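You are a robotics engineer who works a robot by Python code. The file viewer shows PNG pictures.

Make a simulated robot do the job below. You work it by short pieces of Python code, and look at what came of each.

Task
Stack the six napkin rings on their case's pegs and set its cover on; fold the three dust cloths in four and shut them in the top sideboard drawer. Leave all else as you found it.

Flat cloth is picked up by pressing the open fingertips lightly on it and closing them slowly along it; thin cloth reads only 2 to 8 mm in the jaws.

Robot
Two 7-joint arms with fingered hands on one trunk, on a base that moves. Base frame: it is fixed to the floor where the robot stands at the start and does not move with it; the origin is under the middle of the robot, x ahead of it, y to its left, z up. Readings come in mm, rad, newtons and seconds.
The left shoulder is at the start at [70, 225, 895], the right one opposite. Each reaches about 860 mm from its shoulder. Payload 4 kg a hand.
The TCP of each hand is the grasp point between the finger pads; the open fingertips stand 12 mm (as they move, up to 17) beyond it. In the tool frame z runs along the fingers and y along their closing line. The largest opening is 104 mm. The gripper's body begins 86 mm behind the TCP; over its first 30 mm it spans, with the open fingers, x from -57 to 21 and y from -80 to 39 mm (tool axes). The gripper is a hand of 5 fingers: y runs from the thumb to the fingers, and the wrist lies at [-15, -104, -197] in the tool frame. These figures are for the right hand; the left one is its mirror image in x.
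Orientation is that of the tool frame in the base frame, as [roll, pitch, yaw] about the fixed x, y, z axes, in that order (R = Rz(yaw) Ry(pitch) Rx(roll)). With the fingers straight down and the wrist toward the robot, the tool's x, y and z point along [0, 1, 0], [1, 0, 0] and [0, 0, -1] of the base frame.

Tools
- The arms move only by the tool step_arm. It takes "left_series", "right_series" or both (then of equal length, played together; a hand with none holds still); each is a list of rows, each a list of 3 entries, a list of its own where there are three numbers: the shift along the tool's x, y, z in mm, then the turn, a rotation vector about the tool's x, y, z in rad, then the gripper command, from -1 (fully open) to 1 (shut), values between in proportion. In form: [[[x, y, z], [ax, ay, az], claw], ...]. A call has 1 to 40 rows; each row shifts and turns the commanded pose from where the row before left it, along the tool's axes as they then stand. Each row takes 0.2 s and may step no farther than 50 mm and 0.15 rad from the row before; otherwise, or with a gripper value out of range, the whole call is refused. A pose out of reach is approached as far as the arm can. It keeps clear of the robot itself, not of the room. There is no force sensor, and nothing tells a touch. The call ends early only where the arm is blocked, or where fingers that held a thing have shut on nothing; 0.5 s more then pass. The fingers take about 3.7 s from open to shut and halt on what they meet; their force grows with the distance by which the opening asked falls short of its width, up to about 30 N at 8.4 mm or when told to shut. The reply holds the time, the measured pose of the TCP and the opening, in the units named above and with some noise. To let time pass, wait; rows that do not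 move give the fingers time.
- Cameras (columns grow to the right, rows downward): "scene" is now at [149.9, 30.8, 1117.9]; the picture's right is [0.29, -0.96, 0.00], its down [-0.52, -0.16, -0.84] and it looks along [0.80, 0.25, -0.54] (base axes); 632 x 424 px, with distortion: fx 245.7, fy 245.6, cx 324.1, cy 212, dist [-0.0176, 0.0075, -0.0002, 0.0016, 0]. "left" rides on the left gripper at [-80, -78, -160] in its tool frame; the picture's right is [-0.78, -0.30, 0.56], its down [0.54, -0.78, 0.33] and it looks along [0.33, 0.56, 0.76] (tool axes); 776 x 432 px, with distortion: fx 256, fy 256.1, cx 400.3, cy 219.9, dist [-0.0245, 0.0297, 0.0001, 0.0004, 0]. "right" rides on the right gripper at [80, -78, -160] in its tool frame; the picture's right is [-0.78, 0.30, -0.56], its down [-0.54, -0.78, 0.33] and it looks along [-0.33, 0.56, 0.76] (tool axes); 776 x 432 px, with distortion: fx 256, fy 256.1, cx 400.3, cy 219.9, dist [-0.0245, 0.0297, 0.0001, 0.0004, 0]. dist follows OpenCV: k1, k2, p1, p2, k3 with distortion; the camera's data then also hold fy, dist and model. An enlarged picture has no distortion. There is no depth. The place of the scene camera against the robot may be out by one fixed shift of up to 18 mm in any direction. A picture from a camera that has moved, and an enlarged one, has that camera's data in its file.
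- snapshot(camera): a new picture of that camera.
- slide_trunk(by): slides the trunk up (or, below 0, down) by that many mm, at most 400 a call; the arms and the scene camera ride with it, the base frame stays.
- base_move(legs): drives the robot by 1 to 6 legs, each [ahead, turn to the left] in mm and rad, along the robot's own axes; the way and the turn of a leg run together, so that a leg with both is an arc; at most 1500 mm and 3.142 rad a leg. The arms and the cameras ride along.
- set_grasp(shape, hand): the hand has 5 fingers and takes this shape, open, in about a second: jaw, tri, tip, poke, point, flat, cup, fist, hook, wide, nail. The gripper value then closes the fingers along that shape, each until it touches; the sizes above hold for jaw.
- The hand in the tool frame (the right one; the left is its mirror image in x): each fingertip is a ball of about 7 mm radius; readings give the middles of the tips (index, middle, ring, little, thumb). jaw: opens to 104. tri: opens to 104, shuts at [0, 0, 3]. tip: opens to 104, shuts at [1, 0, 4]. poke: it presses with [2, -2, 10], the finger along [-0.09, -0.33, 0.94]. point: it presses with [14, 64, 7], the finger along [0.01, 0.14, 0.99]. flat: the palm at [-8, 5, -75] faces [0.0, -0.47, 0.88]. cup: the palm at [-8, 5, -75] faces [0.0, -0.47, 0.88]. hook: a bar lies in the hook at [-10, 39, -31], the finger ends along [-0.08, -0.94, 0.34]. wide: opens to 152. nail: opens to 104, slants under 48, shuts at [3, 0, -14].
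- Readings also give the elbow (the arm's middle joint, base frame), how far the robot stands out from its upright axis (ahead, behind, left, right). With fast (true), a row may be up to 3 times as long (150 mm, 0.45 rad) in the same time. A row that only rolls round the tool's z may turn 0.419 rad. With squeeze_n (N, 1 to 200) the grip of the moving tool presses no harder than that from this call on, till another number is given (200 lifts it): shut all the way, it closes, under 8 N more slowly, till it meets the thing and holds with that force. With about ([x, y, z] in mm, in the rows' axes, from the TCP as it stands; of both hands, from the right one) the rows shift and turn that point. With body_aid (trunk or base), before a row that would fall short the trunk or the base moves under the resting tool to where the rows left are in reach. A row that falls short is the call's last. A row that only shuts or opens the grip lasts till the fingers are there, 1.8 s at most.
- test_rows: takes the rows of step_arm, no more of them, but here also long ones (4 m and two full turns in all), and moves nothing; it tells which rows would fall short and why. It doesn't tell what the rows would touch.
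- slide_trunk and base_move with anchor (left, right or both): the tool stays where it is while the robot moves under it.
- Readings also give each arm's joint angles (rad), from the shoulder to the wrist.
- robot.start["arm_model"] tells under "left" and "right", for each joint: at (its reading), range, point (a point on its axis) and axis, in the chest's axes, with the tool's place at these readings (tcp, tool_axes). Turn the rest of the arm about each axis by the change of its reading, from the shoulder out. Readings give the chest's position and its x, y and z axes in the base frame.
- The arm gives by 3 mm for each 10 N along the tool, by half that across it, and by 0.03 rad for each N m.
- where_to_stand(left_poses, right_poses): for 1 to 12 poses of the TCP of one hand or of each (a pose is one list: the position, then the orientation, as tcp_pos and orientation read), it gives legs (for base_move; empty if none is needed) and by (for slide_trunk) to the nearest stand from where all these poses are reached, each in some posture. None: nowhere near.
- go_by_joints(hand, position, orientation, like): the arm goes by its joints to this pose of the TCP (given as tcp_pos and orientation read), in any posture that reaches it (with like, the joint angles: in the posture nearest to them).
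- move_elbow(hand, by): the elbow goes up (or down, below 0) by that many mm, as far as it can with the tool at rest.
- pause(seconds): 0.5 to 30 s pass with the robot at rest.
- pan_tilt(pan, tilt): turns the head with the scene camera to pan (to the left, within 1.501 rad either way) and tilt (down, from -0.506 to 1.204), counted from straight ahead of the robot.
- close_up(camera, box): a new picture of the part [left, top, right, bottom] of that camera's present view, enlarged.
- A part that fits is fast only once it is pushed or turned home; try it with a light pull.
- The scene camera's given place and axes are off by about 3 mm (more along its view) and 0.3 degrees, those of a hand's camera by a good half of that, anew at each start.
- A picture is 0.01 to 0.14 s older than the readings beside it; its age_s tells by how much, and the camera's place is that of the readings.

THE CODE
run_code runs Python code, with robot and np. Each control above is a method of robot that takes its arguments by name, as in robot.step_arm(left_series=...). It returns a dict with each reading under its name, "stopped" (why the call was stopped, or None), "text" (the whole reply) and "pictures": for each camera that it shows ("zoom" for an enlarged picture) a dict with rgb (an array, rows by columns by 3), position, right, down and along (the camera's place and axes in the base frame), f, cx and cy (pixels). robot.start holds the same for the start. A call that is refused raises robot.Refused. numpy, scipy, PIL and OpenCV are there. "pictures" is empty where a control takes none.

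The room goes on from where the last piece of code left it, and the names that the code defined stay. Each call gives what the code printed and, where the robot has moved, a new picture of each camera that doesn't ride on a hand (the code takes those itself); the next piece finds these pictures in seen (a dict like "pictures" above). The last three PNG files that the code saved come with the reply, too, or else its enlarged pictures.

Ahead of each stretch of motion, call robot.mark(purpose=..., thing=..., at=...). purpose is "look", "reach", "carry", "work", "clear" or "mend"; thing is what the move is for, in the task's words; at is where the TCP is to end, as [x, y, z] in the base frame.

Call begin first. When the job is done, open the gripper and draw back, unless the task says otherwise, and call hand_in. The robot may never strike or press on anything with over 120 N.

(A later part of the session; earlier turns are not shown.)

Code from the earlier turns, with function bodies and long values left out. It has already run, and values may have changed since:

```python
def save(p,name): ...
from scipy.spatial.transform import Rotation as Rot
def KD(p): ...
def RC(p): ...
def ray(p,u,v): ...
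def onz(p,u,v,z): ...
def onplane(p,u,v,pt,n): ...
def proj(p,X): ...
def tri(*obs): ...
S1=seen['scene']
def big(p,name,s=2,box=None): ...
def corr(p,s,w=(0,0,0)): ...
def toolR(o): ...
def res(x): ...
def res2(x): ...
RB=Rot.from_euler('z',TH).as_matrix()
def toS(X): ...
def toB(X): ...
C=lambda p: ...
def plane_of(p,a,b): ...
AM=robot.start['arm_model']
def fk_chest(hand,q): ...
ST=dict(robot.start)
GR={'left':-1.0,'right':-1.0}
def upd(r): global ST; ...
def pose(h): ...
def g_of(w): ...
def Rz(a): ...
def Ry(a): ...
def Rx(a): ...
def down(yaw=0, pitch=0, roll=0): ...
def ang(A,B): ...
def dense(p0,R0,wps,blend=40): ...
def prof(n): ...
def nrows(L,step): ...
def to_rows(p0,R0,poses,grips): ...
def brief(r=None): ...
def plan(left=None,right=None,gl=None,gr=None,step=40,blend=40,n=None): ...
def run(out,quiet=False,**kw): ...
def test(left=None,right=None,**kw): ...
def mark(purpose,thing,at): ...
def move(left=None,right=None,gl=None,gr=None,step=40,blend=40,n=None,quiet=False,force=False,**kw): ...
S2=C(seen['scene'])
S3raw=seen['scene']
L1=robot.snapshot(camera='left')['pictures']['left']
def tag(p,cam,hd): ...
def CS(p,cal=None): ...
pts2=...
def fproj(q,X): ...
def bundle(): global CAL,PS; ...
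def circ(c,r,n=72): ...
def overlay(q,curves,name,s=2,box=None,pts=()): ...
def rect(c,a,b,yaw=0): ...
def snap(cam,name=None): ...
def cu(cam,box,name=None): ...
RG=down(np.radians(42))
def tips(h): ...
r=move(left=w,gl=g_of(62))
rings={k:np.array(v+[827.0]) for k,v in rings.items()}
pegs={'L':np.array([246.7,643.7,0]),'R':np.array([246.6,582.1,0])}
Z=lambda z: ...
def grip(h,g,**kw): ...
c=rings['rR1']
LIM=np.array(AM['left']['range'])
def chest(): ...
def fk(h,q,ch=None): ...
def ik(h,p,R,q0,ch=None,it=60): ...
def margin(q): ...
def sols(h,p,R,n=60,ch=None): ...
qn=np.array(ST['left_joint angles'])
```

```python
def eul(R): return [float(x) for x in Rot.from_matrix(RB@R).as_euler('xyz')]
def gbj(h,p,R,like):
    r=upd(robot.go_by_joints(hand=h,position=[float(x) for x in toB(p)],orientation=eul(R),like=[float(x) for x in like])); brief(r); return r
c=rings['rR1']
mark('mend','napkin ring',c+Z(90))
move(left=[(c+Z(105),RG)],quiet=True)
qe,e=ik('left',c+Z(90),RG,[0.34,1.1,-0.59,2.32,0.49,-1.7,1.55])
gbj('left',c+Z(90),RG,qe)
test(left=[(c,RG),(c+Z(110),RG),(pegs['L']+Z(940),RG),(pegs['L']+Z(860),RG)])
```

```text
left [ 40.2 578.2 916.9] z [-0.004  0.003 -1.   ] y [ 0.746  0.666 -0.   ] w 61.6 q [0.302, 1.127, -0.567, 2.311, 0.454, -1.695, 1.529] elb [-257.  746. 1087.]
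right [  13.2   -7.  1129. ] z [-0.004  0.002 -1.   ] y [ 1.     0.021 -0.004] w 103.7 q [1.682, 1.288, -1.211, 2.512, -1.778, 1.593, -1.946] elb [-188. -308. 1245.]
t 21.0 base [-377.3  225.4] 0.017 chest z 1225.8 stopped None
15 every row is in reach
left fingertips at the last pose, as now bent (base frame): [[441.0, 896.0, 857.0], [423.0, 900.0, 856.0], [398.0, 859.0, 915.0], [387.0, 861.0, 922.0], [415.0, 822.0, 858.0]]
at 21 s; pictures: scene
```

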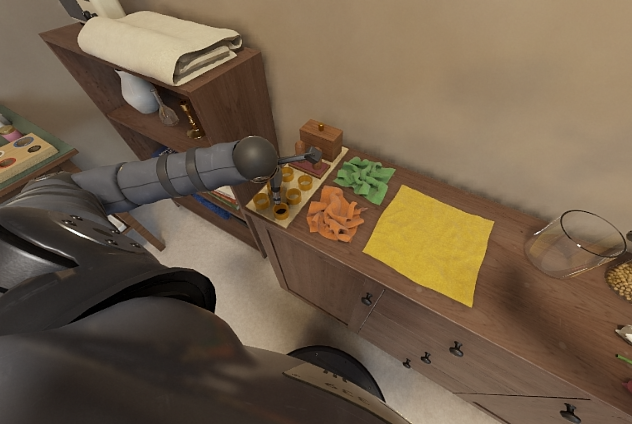

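```python
mark('reach','napkin ring',c)
move(left=[(c,RG)],step=30,quiet=True)
print(pose('left')[0])
r=grip('left',1,squeeze_n=8); brief(r); print(ST['left_fingertips'])
B=cu('left',[300,140,560,340],'b.png')
cur=[circ(rings[n]+Z(5.5),23) for n in rings]
overlay(CS(B),cur,'b.png',1.5,pts=tips('left'))
```

```text
[ 39.768 578.445 826.4  ]
left [ 39.7 578.5 826.8] z [ 0.002 -0.002 -1.   ] y [ 0.741  0.671 -0.   ] w 39.1 q [0.164, 1.047, -0.661, 2.154, 0.241, -1.503, 1.585] elb [-274.  732. 1055.]
right [  13.1   -7.  1129.1] z [-0.004  0.002 -1.   ] y [ 1.     0.023 -0.004] w 103.7 q [1.682, 1.288, -1.213, 2.512, -1.778, 1.592, -1.946] elb [-188. -308. 1245.]
t 24.1 base [-377.3  225.4] 0.017 chest z 1225.8 stopped None
["left joints allow a turn about the tool's z of: [1.047, -1.396]"]
[[-9.1, 24.7, 4.0], [8.0, 26.6, 4.2], [25.1, -6.8, -61.0], [35.6, -7.9, -64.9], [0.3, -28.8, 3.2]]
at 24 s; pictures: scene, b.png
```

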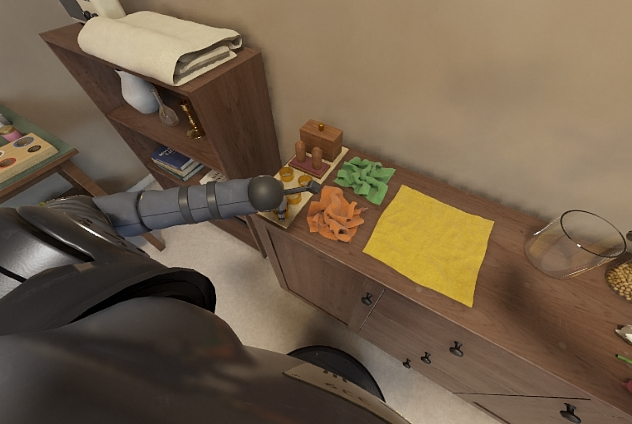

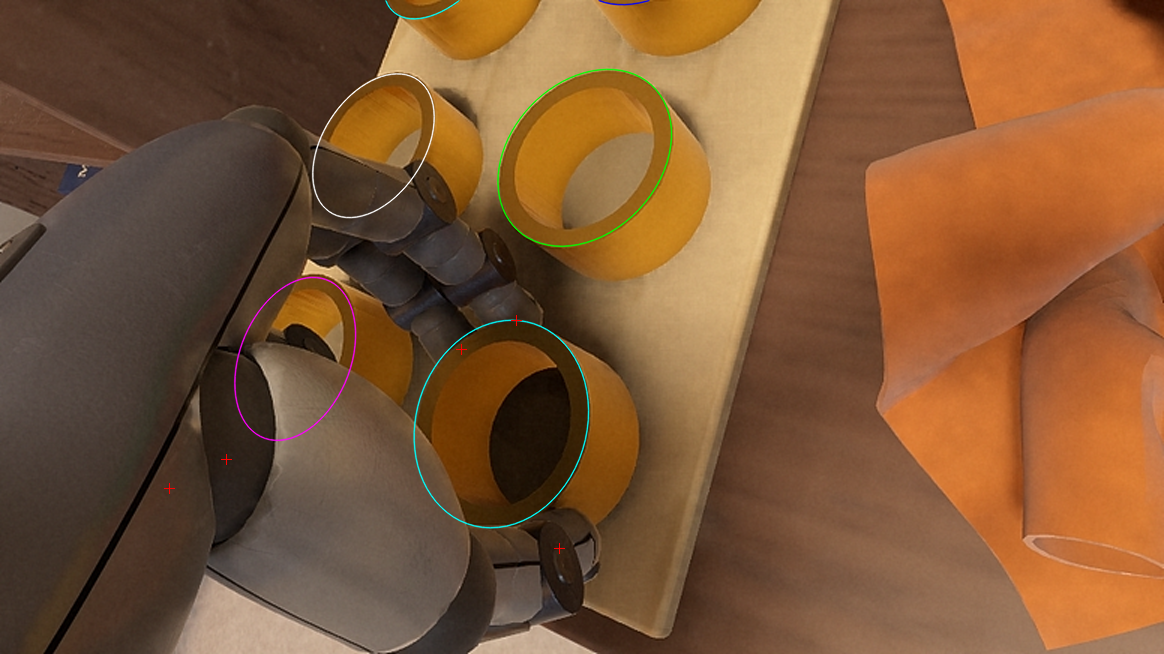

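```python
pg=pegs['L']
mark('carry','napkin ring',pg+Z(860))
move(left=[(c+Z(60),RG),((c+pg)*[.5,.5,0]+Z(950),RG),(pg+Z(945),RG),(pg+Z(924),RG)],blend=50)
B=cu('left',[300,140,560,340],'b.png')
p,R=pose('left')
def pegc(pg): return [circ(pg+Z(898),9),circ(pg+Z(886),16.5),circ(pg+Z(825),16.5)]
overlay(CS(B),[circ(p+Z(5.7),23),circ(p-Z(18),23)]+pegc(pegs['L'])+pegc(pegs['R']),'b.png',1.5,pts=tips('left'))
A=cu('scene',[255,110,360,190],'a.png')
```

```text
left [246.4 643.7 924.5] z [ 0.001 -0.003 -1.   ] y [ 0.742  0.67  -0.002] w 39.1 q [0.787, 0.775, -0.649, 1.477, 0.436, -1.473, 1.063] elb [-133.  677. 1065.]
right [  12.9   -6.7 1129.3] z [-0.004  0.002 -1.   ] y [ 1.     0.023 -0.004] w 103.7 q [1.681, 1.288, -1.213, 2.512, -1.78, 1.592, -1.946] elb [-188. -308. 1245.]
t 26.6 base [-377.3  225.4] 0.017 chest z 1226.4 stopped None
["left joints allow a turn about the tool's z of: [2.094, -1.571]"]
at 27 s; pictures: scene, b.png, a.png
```

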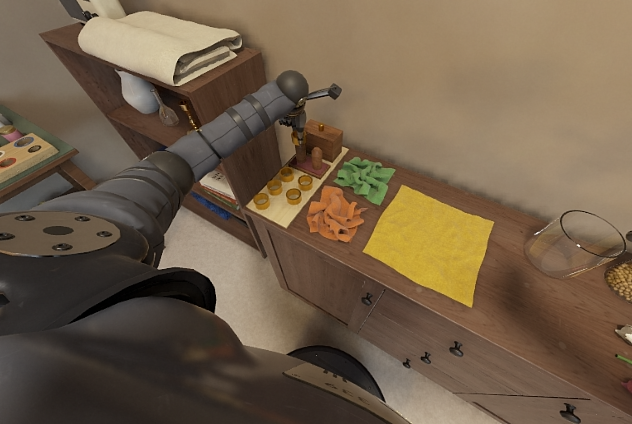

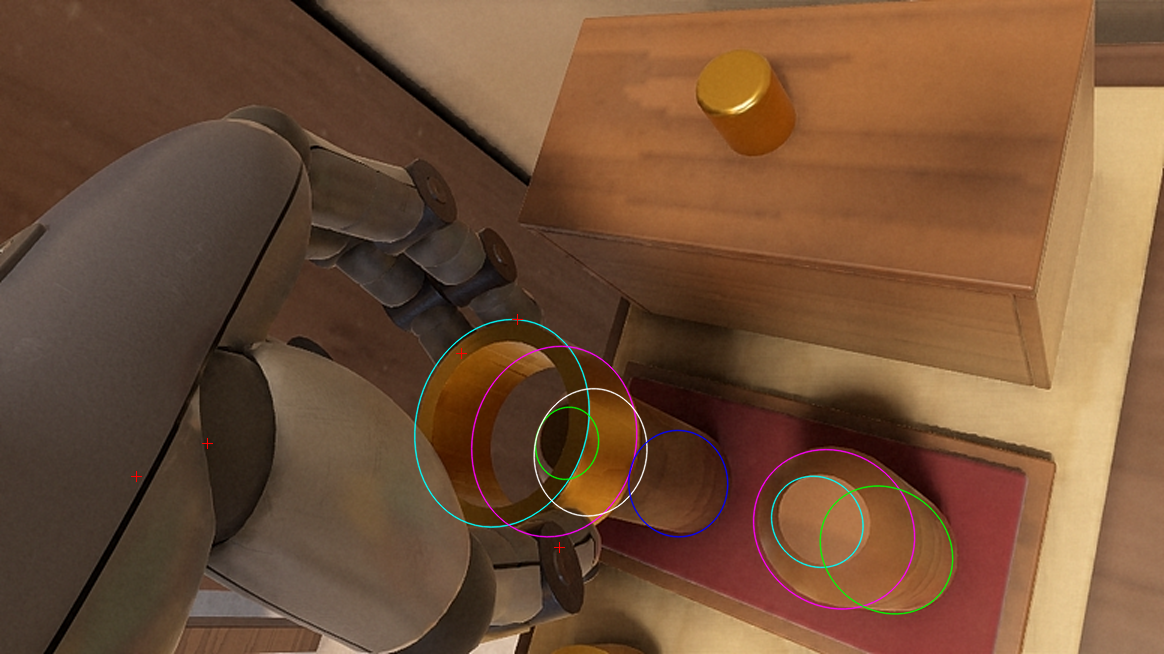

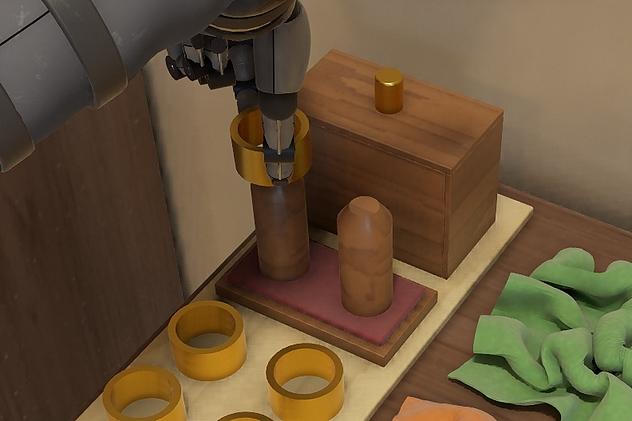

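```python
q=CS(B)
for uv in[(430,190),(498,253),(285,135)]:
    X=onplane(q,uv[0]/1.5,uv[1]/1.5,p+R@[-18,0,0],R[:,0]); print(R.T@(X-p))
qa=CS(A)
for n,(u,v),zz in[('pegR',(824,521),898),('knob',(734,81),920.8),('cFL',(519,222),897),('cFR',(1034,289),897),('cBL',(584,18),897),('bBR',(1056,458),818)]:
    print(n,onz(q,u/1.5,v/1.5,zz))
pts2['pegR'].append((B,824/1.5,521/1.5));pts2['cknob'].append((B,734/1.5,81/1.5));pts2['cFL'].append((B,519/1.5,222/1.5));pts2['cFR'].append((B,1034/1.5,289/1.5));pts2['cBL'].append((B,584/1.5,18/1.5));pts2['bBR'].append((B,1055/1.5,455/1.5));pts2['cFRb'].append((B,1048/1.5,388/1.5))
for n in['pegR','cknob','cFL','cFR','cBL','bBR','cFRb']: print(n,tri(*[(CS(p_),u,v) for p_,u,v in pts2[n]]))
```

```text
[-18.     39.269 -35.612]
[-18.     31.902 -12.963]
[-18.     27.074 -80.242]
pegR [246.99  580.423 898.   ]
knob [335.539 614.671 920.8  ]
cFL [303.305 680.034 897.   ]
cFR [302.233 552.448 897.   ]
cBL [371.432 680.253 897.   ]
bBR [282.116 548.101 818.   ]
pegR (array([246.701, 581.667, 898.234]), [0.4, 0.5, 0.5, 1.3])
cknob (array([336.495, 616.783, 919.011]), [1.0, 0.6, 1.2])
cFL (array([303.477, 680.953, 897.313]), [0.5, 0.8, 0.9])
cFR (array([301.98 , 553.572, 897.204]), [0.5, 0.8, 1.2])
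cBL (array([372.412, 681.618, 895.928]), [0.2, 0.3, 0.4])
bBR (array([282.413, 549.719, 816.13 ]), [0.6, 0.3, 0.8, 1.4])
cFRb (array([301.746, 553.527, 810.33 ]), [0.2, 0.4, 0.5])
at 27 s; pictures: none, as the robot has not moved
```

```python
pegs={'L':np.array([246.6,642.8,0]),'R':np.array([246.6,581.2,0])}
pg=pegs['L']
move(left=[(pg+Z(846),RG)],step=18,quiet=True)
print(pose('left')[0],ST['left_width'])
mark('clear','napkin ring',pg+Z(930))
grip('left',g_of(52)); brief(); print(ST['left_fingertips'])
B=cu('left',[300,140,560,340],'b.png');A=cu('scene',[255,110,360,190],'a.png')
```

```text
[246.815 643.886 846.5  ] 39.5
left [246.8 643.9 846.7] z [ 0.002 -0.002 -1.   ] y [ 0.741  0.671 -0.   ] w 51.7 q [0.689, 0.723, -0.672, 1.361, 0.356, -1.306, 1.105] elb [-142.  664. 1039.]
right [  13.1   -7.  1129.1] z [-0.004  0.002 -1.   ] y [ 1.     0.023 -0.004] w 103.7 q [1.681, 1.288, -1.213, 2.512, -1.78, 1.592, -1.946] elb [-188. -308. 1245.]
t 30.3 base [-377.3  225.4] 0.017 chest z 1226.4 stopped None
[[-9.0, 31.9, 3.9], [9.2, 33.0, 3.7], [25.6, -7.4, -55.9], [36.8, -8.0, -63.1], [-0.5, -33.5, 2.6]]
at 30 s; pictures: scene, b.png, a.png
```

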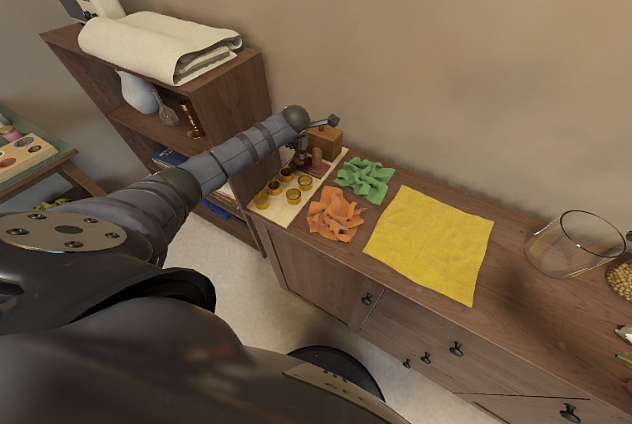

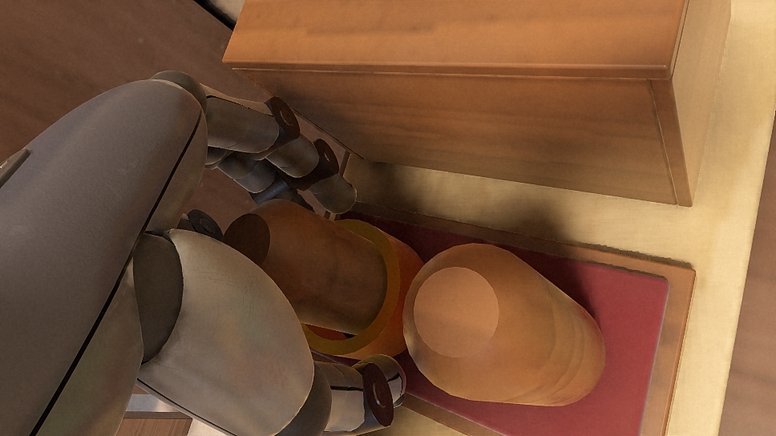

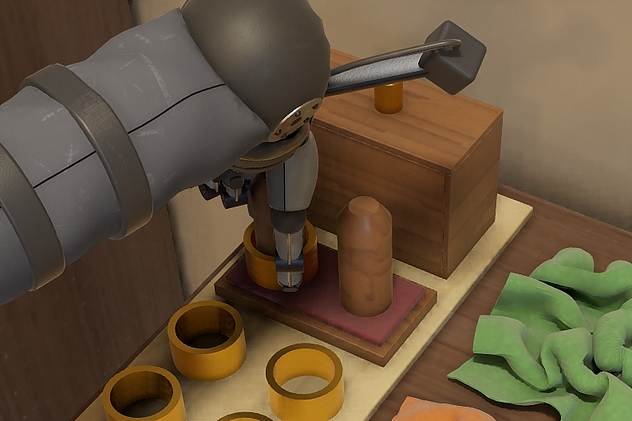

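```python
def ring(n,peg,zrel):
    c=rings[n]; pg=pegs[peg]; p,_=pose('left')
    mark('reach','napkin ring',c)
    far=c[0]>150
    up=np.array([p[0],p[1],940.])
    g0=GR['left']
    move(left=[(up,RG),(c*[1,1,0]+Z(935 if c[0]>90 else 905),RG),(c,RG)],gl=lambda a:g0 if a<0.3 else g_of(60),blend=28,quiet=True)
    e=pose('left')[0]-c
    grip('left',1,squeeze_n=8); w=ST['left_width']; print(n,'err',e.round(1),'width',w,ST['left_fingertips'])
    assert 36<w<44
    mark('carry','napkin ring',pg+Z(zrel))
    move(left=[(c*[1,1,0]+Z(945 if far else 915),RG),(pg+Z(950),RG),(pg+Z(922),RG)],blend=28,quiet=True)
    print(' over peg',(pose('left')[0]-pg).round(1),ST['left_width'])
    assert 36<ST['left_width']<44
    r=move(left=[(pg+Z(zrel),RG)],step=18,quiet=True)
    print(' down',(pose('left')[0]-pg).round(1),ST['left_width'],r['stopped'])
    mark('clear','napkin ring',pg+Z(940))
    grip('left',g_of(52))
ring('rL1','R',856)
B=cu('left',[300,140,560,340],'b.png');A=cu('scene',[255,110,360,190],'a.png')
```

```text
rL1 err [-0.4  0.5  0.3] width 38.0 [[-8.6, 25.5, 4.2], [8.8, 26.1, 4.3], [25.2, -6.0, -63.9], [36.7, -6.0, -69.6], [0.3, -28.1, 2.2]]
 over peg [  0.2   0.4 920.3] 37.6
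 down [  0.2  -0.2 856. ] 37.2 None
at 41 s; pictures: scene, b.png, a.png
```

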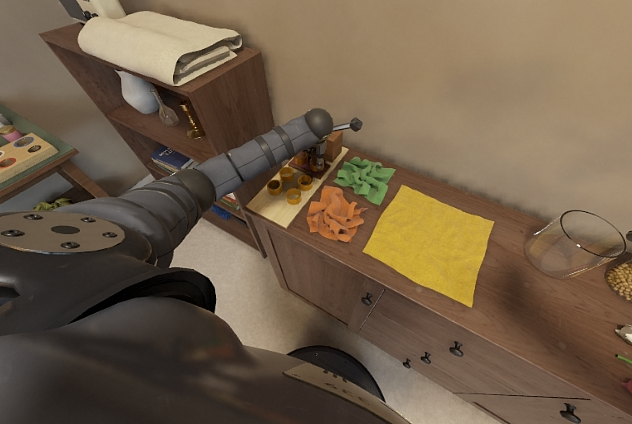

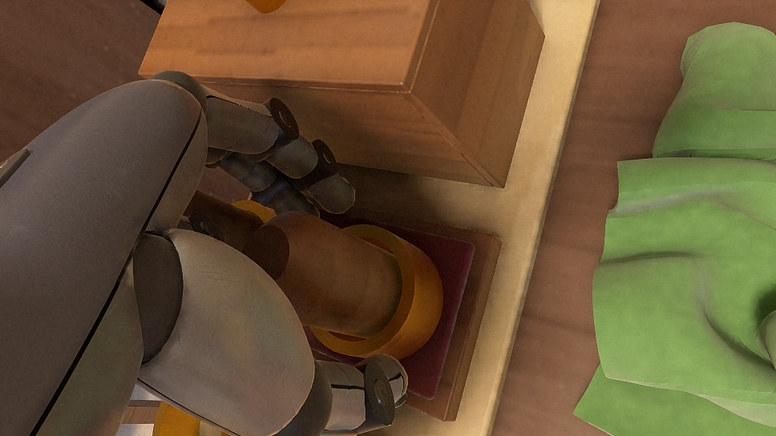

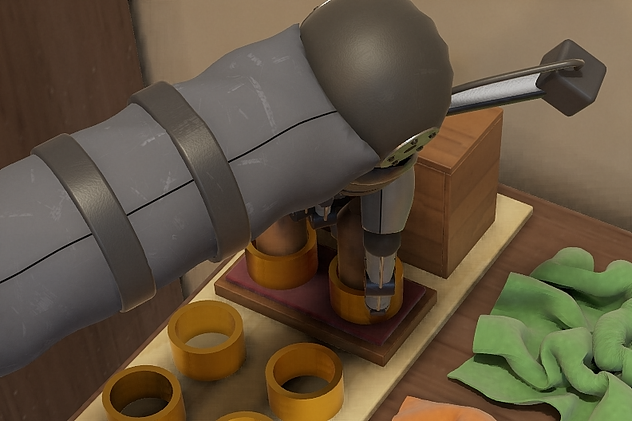

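```python
ring('rR2','R',869)
A=cu('scene',[255,110,360,190],'c.png')
ring('rL2','R',892.5)
B=cu('left',[300,140,560,340],'b.png');A=cu('scene',[255,110,360,190],'a.png')
```

```text
rR2 err [-0.8  0.4 -0.8] width 38.4 [[-9.3, 25.8, 4.4], [8.5, 25.2, 4.6], [24.9, -7.2, -60.6], [35.1, -7.5, -66.1], [0.4, -28.4, 3.9]]
 over peg [  0.5  -0.6 922.5] 38.0
 down [  0.5   0.2 868.5] 38.0 None
rL2 err [-0.5  0.1 -0.3] width 39.1 [[-8.4, 25.8, 4.4], [8.6, 26.4, 3.8], [25.6, -7.3, -60.2], [36.4, -6.7, -67.2], [-0.3, -28.1, 3.0]]
 over peg [ -0.7  -0.7 921.8] 38.8
 down [ -0.3  -0.1 891.9] 38.8 None
at 59 s; pictures: scene, c.png, b.png, a.png
```

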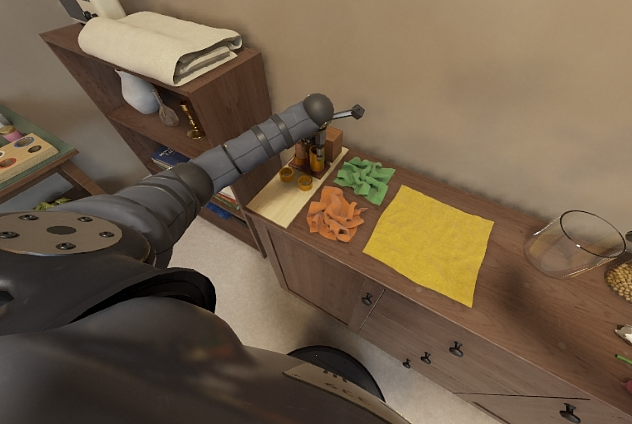

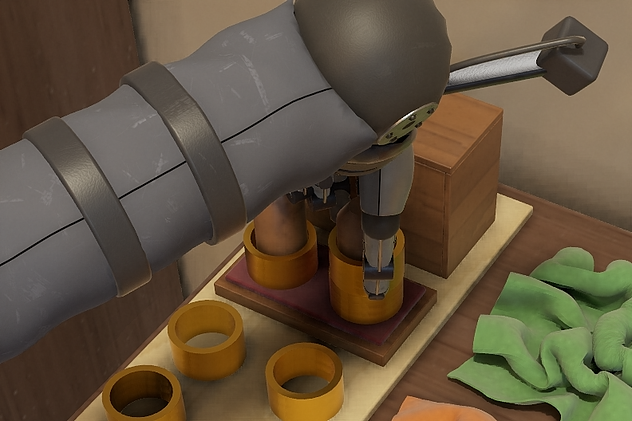

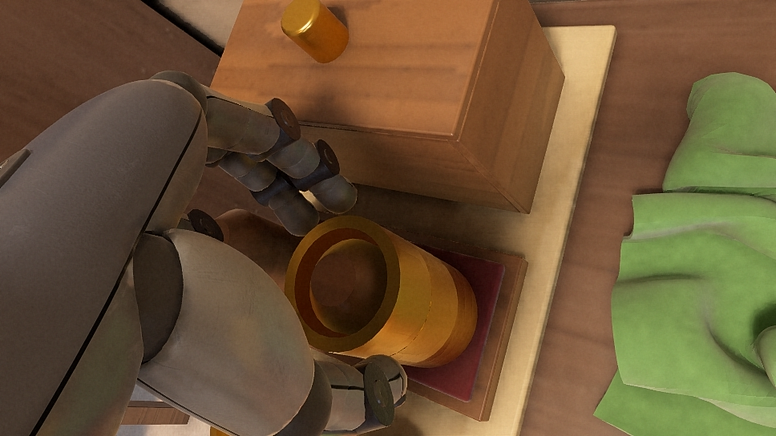

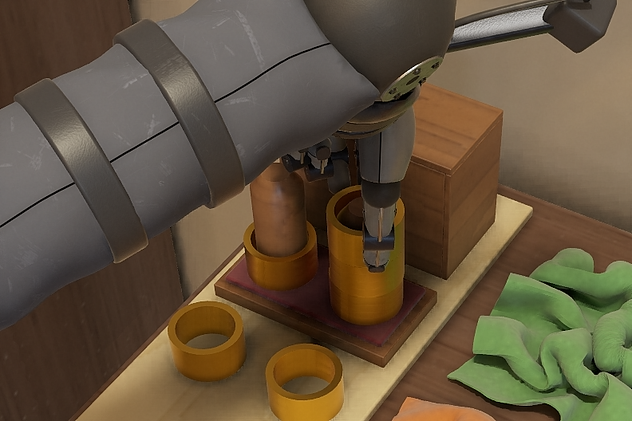

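```python
def ring(n,peg,zrel):
    c=rings[n]; pg=pegs[peg]; p,_=pose('left')
    mark('reach','napkin ring',c)
    up=np.array([p[0],p[1],945.])
    g0=GR['left']
    move(left=[(up,RG),(c*[1,1,0]+Z(940),RG),(c,RG)],gl=lambda a:g0 if a<0.3 else g_of(56),blend=25,quiet=True)
    e=pose('left')[0]-c
    grip('left',1,squeeze_n=8); w=ST['left_width']; print(n,'err',e.round(1),'width',w,ST['left_fingertips'])
    assert 36<w<44
    mark('carry','napkin ring',pg+Z(zrel))
    move(left=[(c*[1,1,0]+Z(950),RG),(pg+Z(952),RG),(pg+Z(922),RG)],blend=25,quiet=True)
    print(' over peg',(pose('left')[0]-pg).round(1),ST['left_width'])
    assert 36<ST['left_width']<44
    r=move(left=[(pg+Z(zrel),RG)],step=18,quiet=True)
    print(' down',(pose('left')[0]-pg).round(1),ST['left_width'],r['stopped'])
    mark('clear','napkin ring',pg+Z(940))
    grip('left',g_of(52))
ring('rR3','L',869)
A=cu('scene',[255,110,360,190],'c.png')
ring('rL3','L',892.5)
B=cu('left',[300,100,600,340],'b.png');A=cu('scene',[255,110,360,190],'a.png')
```

```text
rR3 err [-0.7 -0.6 -0.5] width 36.9 [[-8.8, 25.4, 4.7], [9.6, 25.9, 3.7], [24.8, -6.8, -59.9], [36.2, -7.5, -65.4], [-0.3, -29.4, 2.8]]
 over peg [  0.3   0.4 922. ] 36.9
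 down [  0.3   0.4 868.8] 36.9 None
rL3 err [-0.5 -0.7 -0.5] width 39.1 [[-8.5, 25.0, 3.8], [8.2, 27.1, 3.4], [24.4, -5.8, -59.8], [36.5, -8.0, -66.1], [-0.7, -28.5, 2.6]]
 over peg [  0.2   0.7 921.6] 38.8
 down [ -0.2  -0.6 892.6] 38.0 None
at 76 s; pictures: scene, c.png, b.png, a.png
```

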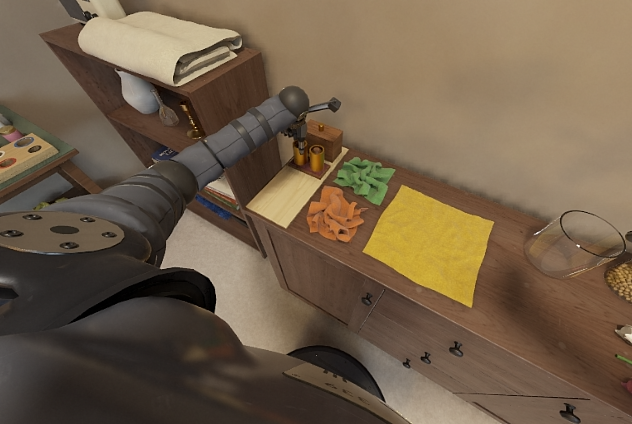

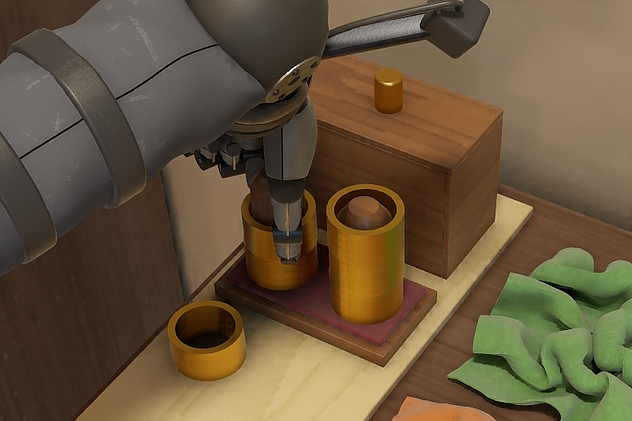

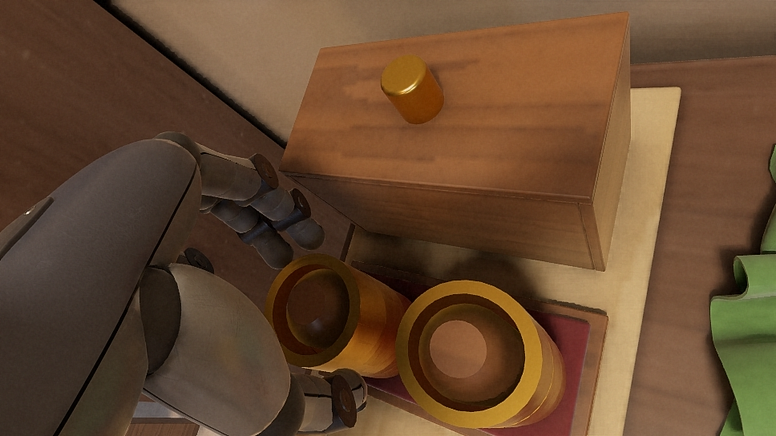

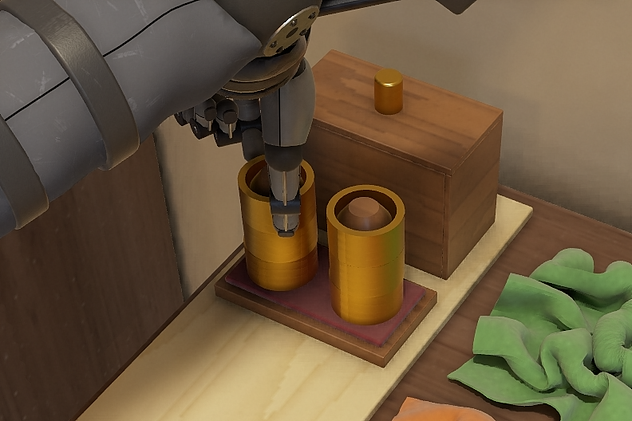

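```python
cv_=np.array([336.6,616.6,0]); RC0=down(-0.008)
p,_=pose('left')
mark('reach','cover',cv_+Z(885))
move(left=[(p*[1,1,0]+Z(950),RG),(cv_+Z(965),RC0),(cv_+Z(925),RC0)],gl=lambda a:g_of(52) if a<0.15 else g_of(84),blend=25,step=30)
B=cu('left',[280,120,600,400]);A=cu('scene',[265,100,370,180],'a.png')
overlay(CS(B),[rect(cv_+Z(897),68,128,-0.008),rect(cv_+Z(809),68,128,-0.008)],'b.png',1.5,pts=tips('left'));print(ST['left_fingertips'])
```

```text
left [336.7 616.7 924.2] z [-0.004 -0.002 -1.   ] y [ 1.    -0.002 -0.004] w 85.1 q [0.997, 0.62, -0.653, 0.979, 0.834, -1.077, 0.075] elb [ -76.  638. 1089.]
right [  13.1   -7.  1129.2] z [-0.004  0.002 -1.   ] y [ 1.     0.023 -0.004] w 103.7 q [1.682, 1.288, -1.211, 2.512, -1.777, 1.593, -1.946] elb [-188. -308. 1245.]
t 79.4 base [-377.3  225.4] 0.017 chest z 1225.7 stopped None
["left joints allow a turn about the tool's z of: [0.698, -1.396]"]
[[-8.9, 47.7, 3.7], [9.3, 48.7, 4.2], [25.8, -7.1, -56.4], [36.2, -8.2, -61.9], [0.1, -50.0, 3.4]]
at 79 s; pictures: scene, a.png, b.png
```

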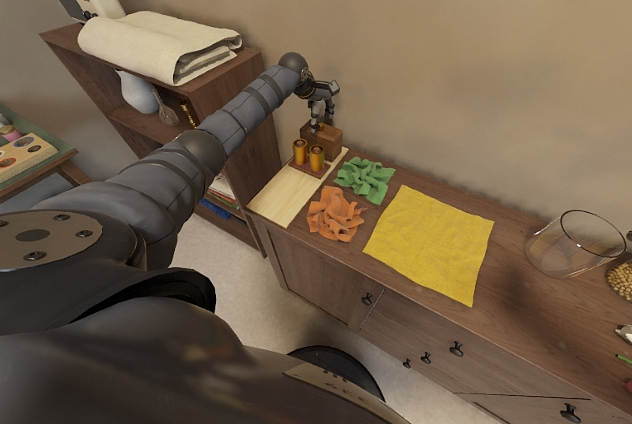

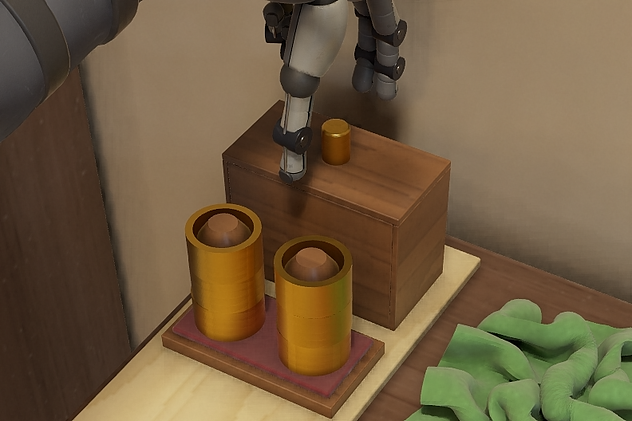

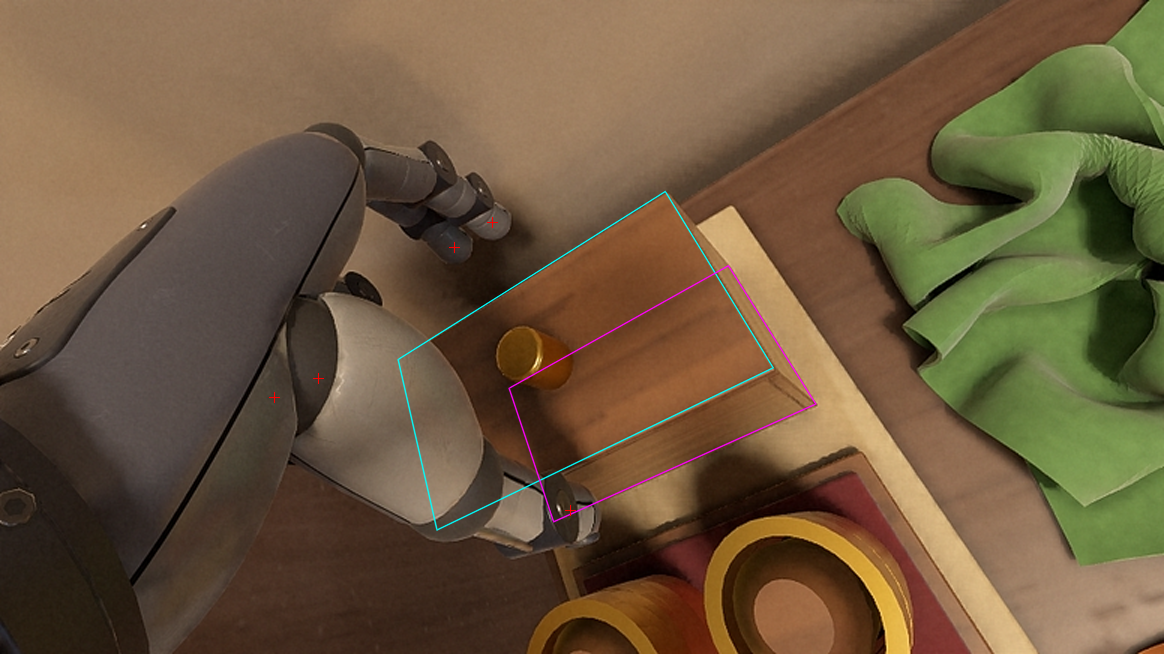

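```python
move(left=[(cv_+Z(884),RC0)],step=20,quiet=True)
grip('left',1,squeeze_n=15); brief(); print(ST['left_fingertips'])
tg=np.array([247.0,612.2,0]); RC1=down(-0.005)
assert 60<ST['left_width']<72
mark('carry','cover',tg+Z(893))
move(left=[(cv_+Z(1000),RC0),(tg+Z(1000),RC1),(tg+Z(983),RC1)],blend=14,step=25)
B=cu('left',[280,120,600,400]);A=cu('scene',[265,100,370,185])
p,R=pose('left')
cur=[rect(p+Z(13),68,128,-0.005),rect(p-Z(75),68,128,-0.005),rect(tg+Z(818),68,128,-0.005)]
overlay(CS(B),cur,'b.png',1.5,pts=tips('left'));overlay(CS(A),cur,'a.png',2)
```

```text
left [336.9 616.7 884.2] z [ 0.004  0.002 -1.   ] y [ 1.    -0.011  0.004] w 61.9 q [0.948, 0.593, -0.653, 0.922, 0.827, -0.984, 0.038] elb [ -79.  630. 1075.]
right [  13.2   -7.  1129.1] z [-0.004  0.002 -1.   ] y [ 1.     0.023 -0.004] w 103.7 q [1.682, 1.288, -1.211, 2.512, -1.777, 1.593, -1.946] elb [-188. -308. 1245.]
t 82.2 base [-377.3  225.4] 0.017 chest z 1225.7 stopped None
[[-8.7, 36.9, 3.8], [9.0, 37.6, 3.7], [25.1, -6.6, -61.0], [36.0, -7.1, -66.3], [-0.5, -40.3, 3.6]]
left [247.6 612.7 983.5] z [-0.002  0.    -1.   ] y [ 1.    -0.011 -0.002] w 61.9 q [0.834, 0.885, -0.578, 1.524, 0.899, -1.276, 0.3] elb [-145.  703. 1092.]
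right [  13.5   -6.9 1129. ] z [-0.004  0.002 -1.   ] y [ 1.     0.021 -0.004] w 103.7 q [1.681, 1.288, -1.213, 2.512, -1.778, 1.592, -1.946] elb [-188. -308. 1245.]
t 84.8 base [-377.3  225.4] 0.017 chest z 1226.0 stopped None
["left joints allow a turn about the tool's z of: [1.571, -2.443]"]
at 85 s; pictures: scene, b.png, a.png
```

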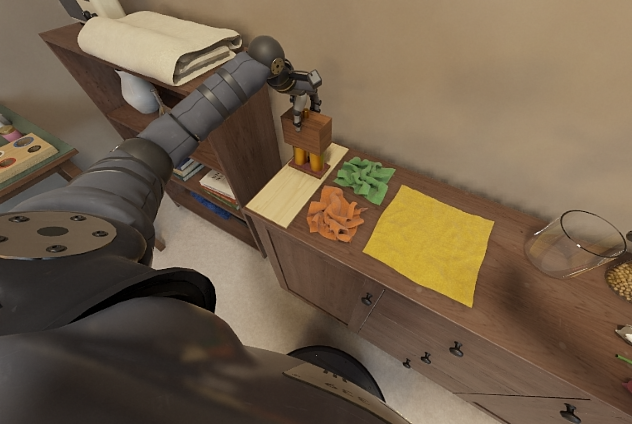

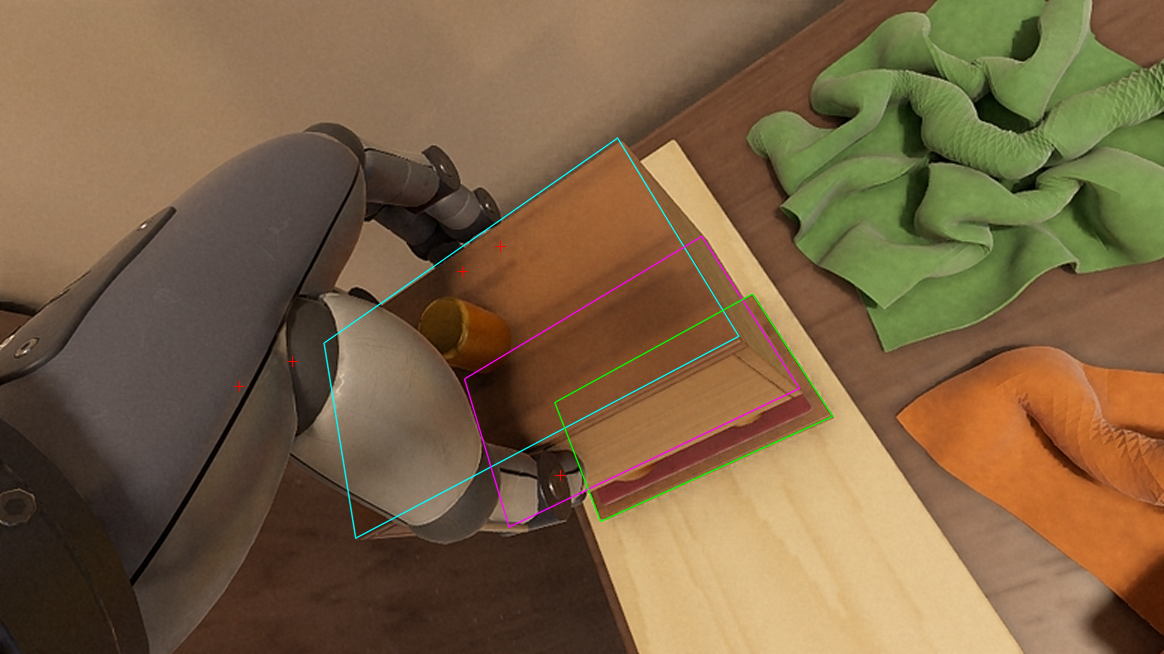

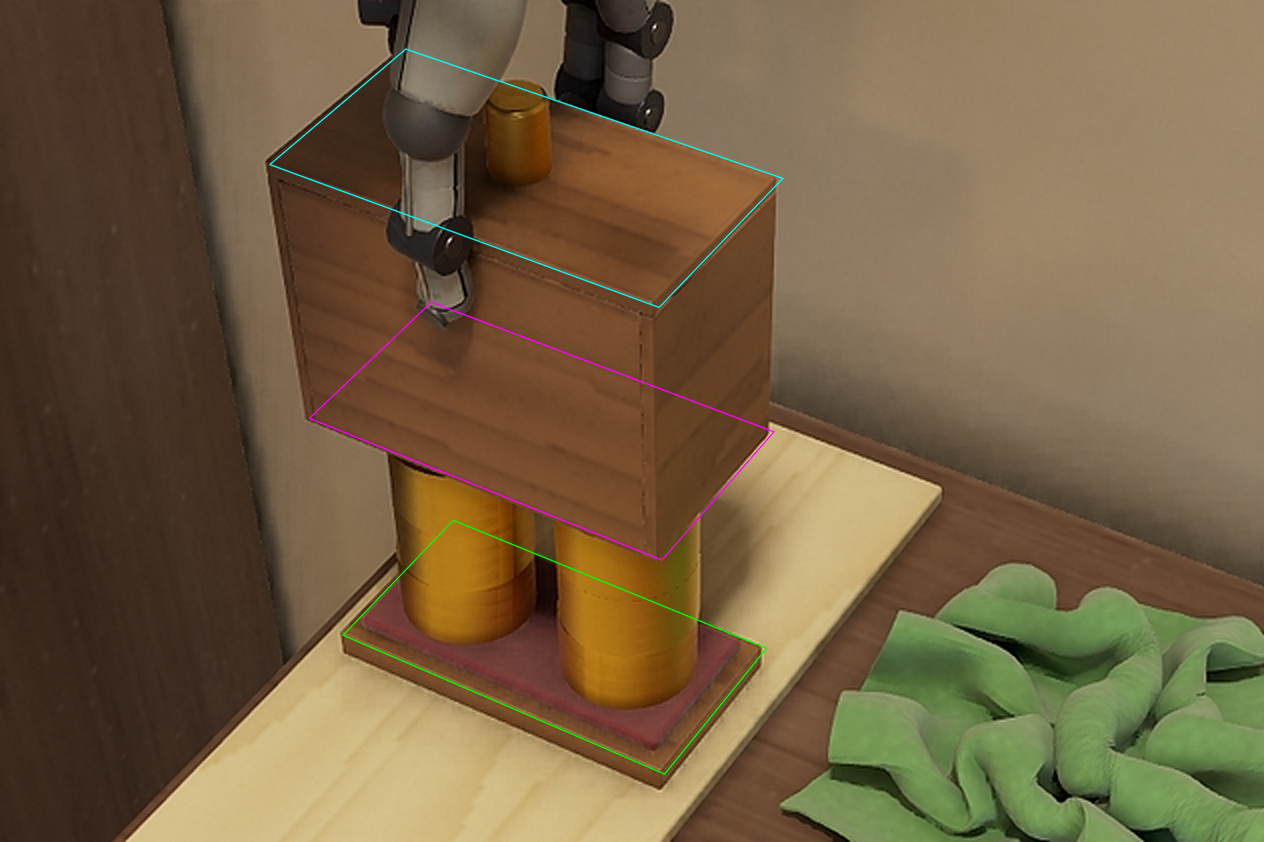

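```python
tg=np.array([247.6,612.0,0]); RC1=down(0.003)
move(left=[(tg+Z(965),RC1),(tg+Z(903),RC1)],step=18,quiet=True); print(pose('left')[0])
move(left=[(tg+Z(892.5),RC1)],step=6); print(ST['left_fingertips'])
B=cu('left',[380,200,600,380],'b.png');A=cu('scene',[275,125,345,185],'a.png')
```

```text
[247.483 611.793 902.5  ]
left [247.7 612.1 893.8] z [-0. -0. -1.] y [ 1.     0.002 -0.   ] w 59.7 q [0.702, 0.85, -0.625, 1.447, 0.826, -1.075, 0.316] elb [-159.  695. 1063.]
right [  13.    -6.7 1129.2] z [-0.004  0.002 -1.   ] y [ 1.     0.023 -0.004] w 103.7 q [1.682, 1.288, -1.211, 2.512, -1.778, 1.592, -1.946] elb [-188. -308. 1245.]
t 87.5 base [-377.3  225.4] 0.017 chest z 1225.8 stopped None
["left joints allow a turn about the tool's z of: [1.396, -2.269]"]
[[-8.7, 36.9, 3.8], [8.9, 37.0, 3.6], [25.3, -4.3, -65.1], [36.9, -6.3, -71.1], [-0.4, -40.4, 3.0]]
at 88 s; pictures: scene, b.png, a.png
```

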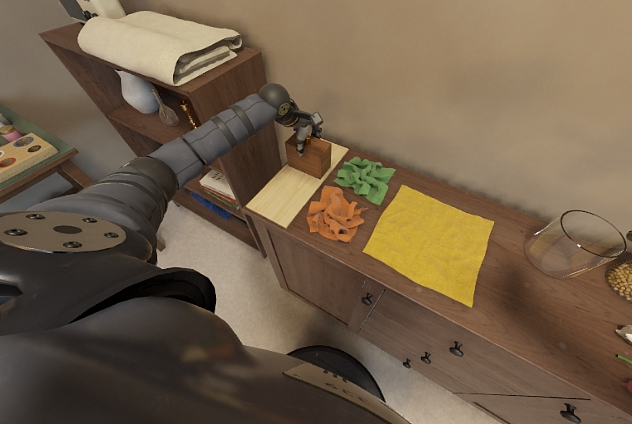

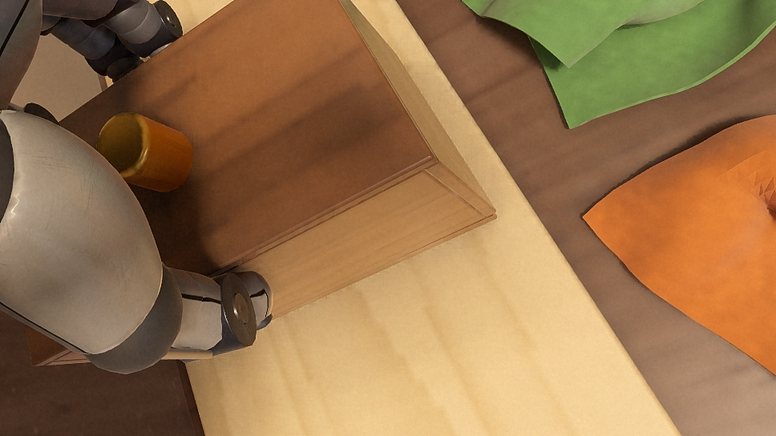

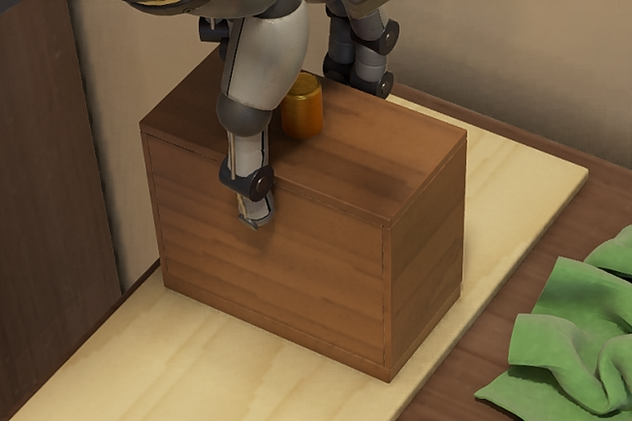

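```python
p,R=pose('left')
mark('clear','cover',[190,330,1000])
grip('left',g_of(80))
move(left=[(p*[1,1,0]+Z(975),R),([200,480,1010],down(-0.1)),([170,380,1000],down(-0.15))],gl=lambda a:g_of(80) if a<0.25 else g_of(40),blend=40)
A=cu('scene',[275,125,345,185],'a.png')
Lv=snap('left','b.png')
for p,R in[([-70,1,680],down(0,np.radians(60))),([-262,1,661],down(0,np.radians(60))),([182,56,811],down(0)),([100,180,811],down(np.pi/2))]:
    print(p)
    for q in sols('right',p,R,40): print('  ',q.round(2),round(margin(q),2),fk('right',q)[2][3].round())
```

```text
left [ 169.2  379.4 1000.8] z [-0.002 -0.002 -1.   ] y [ 0.989 -0.148 -0.002] w 38.4 q [0.873, 0.616, -0.777, 1.983, 0.672, -1.602, 0.735] elb [ -95.  636. 1060.]
right [  13.1   -6.9 1129.2] z [-0.004  0.002 -1.   ] y [ 1.     0.023 -0.004] w 103.7 q [1.679, 1.288, -1.215, 2.513, -1.782, 1.59, -1.946] elb [-188. -308. 1246.]
t 91.5 base [-377.3  225.4] 0.017 chest z 1226.9 stopped None
["left joints allow a turn about the tool's z of: [3.665, -2.269]"]
[-70, 1, 680]
   [-0.56 -0.17  0.29  1.27  2.78 -1.05 -2.9 ] 0.08 [-463.   47.  941.]
   [-0.45  0.44 -0.67  1.27 -2.27 -1.23  2.68] 0.32 [-418. -132.  947.]
   [-0.45 -0.38  0.68  1.27  2.33 -1.2  -2.65] 0.02 [-425.  111.  940.]
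   [ 0.07  0.64 -1.67  1.27 -1.55 -1.71  2.51] 0.29 [-281. -179.  951.]
   [ 0.36  0.55 -2.19  1.27 -1.19 -1.98  2.56] 0.03 [-209. -156.  952.]
   [-0.47 -0.35  0.6   1.27 -0.73  1.16  0.45] 0.05 [-434.  101.  940.]
   [-0.47 -0.35  0.62  1.27 -0.74  1.17  0.46] 0.05 [-433.  102.  940.]
   [-0.43 -0.4   0.72  1.27 -0.85  1.21  0.51] 0.0 [-421.  116.  940.]
   [-0.42  0.48 -0.75  1.27  0.94  1.26 -0.49] 0.73 [-408. -140.  948.]
   [-0.25  0.59 -1.09  1.27  1.21  1.43 -0.58] 0.58 [-362. -168.  949.]
   [ 0.26  0.6  -1.99  1.27  1.81  1.88 -0.61] 0.13 [-236. -169.  952.]
[-262, 1, 661]
   [-0.72 -0.21  0.49  0.96  2.69 -1.57 -2.88] 0.12 [-505.   57.  971.]
   [-0.67  0.33 -0.68  0.96 -2.45 -1.64  2.83] 0.17 [-485.  -96.  969.]
   [-0.63 -0.32  0.8   0.96  2.42 -1.65 -2.76] 0.08 [-481.   89.  962.]
   [-0.29  0.48 -1.64  0.96 -1.71 -2.    2.63] 0.01 [-387. -135.  938.]
   [-0.71 -0.22  0.52  0.96 -0.48  1.57  0.27] 0.18 [-503.   60.  970.]
   [-0.63  0.37 -0.81  0.95  0.8   1.68 -0.36] 0.33 [-474. -107.  965.]
   [-0.61 -0.34  0.87  0.96 -0.79  1.67  0.41] 0.06 [-474.   95.  960.]
   [-0.5   0.45 -1.14  0.96  1.06  1.8  -0.44] 0.21 [-440. -127.  955.]
[182, 56, 811]
   [ 0.21 -0.22  0.1   1.75 -0.17 -1.29 -0.12] 0.18 [-217.   74.  916.]
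   [ 0.25  0.2  -0.29  1.75  0.06 -1.32  0.34] 0.6 [-203.  -57.  918.]
   [ 0.57  0.64 -0.9   1.75  0.33 -1.21  0.91] 0.76 [-141. -179. 1003.]
   [ 0.75  0.72 -1.16  1.75  0.4  -1.15  1.09] 0.76 [-117. -199. 1041.]
   [ 0.91  0.76 -1.39  1.75  0.44 -1.09  1.22] 0.76 [ -97. -207. 1075.]
   [ 1.7   0.49 -2.51  1.75  0.52 -0.74  2.04] 0.05 [  -4. -138. 1248.]
   [ 0.63  0.67 -0.99  1.75 -2.79  1.19 -2.17] 0.07 [-133. -187. 1016.]
   [ 1.5   0.66 -2.19  1.75 -2.61  0.86 -1.41] 0.25 [ -30. -182. 1195.]
   [ 1.71  0.48 -2.53  1.75 -2.63  0.73 -1.09] 0.04 [  -3. -135. 1251.]
   [ 1.73  0.45 -2.57  1.75 -2.64  0.71 -1.04] 0.0 [  -0. -127. 1257.]
[100, 180, 811]
   [ 0.34 -0.4   0.23  1.59  0.21 -1.9  -1.57] 0.0 [-185.  129.  946.]
   [ 0.36  0.09 -0.3   1.59  0.8  -1.65 -1.11] 0.36 [-169.  -19.  925.]
   [ 0.62  0.48 -0.87  1.59  1.23 -1.22 -0.85] 0.78 [-115. -133.  991.]
   [ 0.82  0.58 -1.18  1.59  1.41 -1.02 -0.79] 0.93 [ -85. -160. 1038.]
   [ 0.32 -0.3   0.11  1.59 -2.8   1.87  1.68] 0.07 [-186.   98.  934.]
   [ 0.49  0.34 -0.62  1.59 -2.07  1.4   2.21] 0.6 [-140.  -95.  956.]
   [ 0.56  0.42 -0.76  1.59 -1.98  1.3   2.26] 0.7 [-126. -117.  974.]
   [ 0.6   0.46 -0.83  1.59 -1.93  1.25  2.28] 0.72 [-119. -128.  985.]
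   [ 0.66  0.51 -0.94  1.59 -1.87  1.18  2.31] 0.69 [-108. -140. 1001.]
   [ 1.71  0.32 -2.55  1.59  0.04  0.27  1.37] 0.01 [  15.  -85. 1254.]
at 92 s; pictures: scene, a.png, b.png
```

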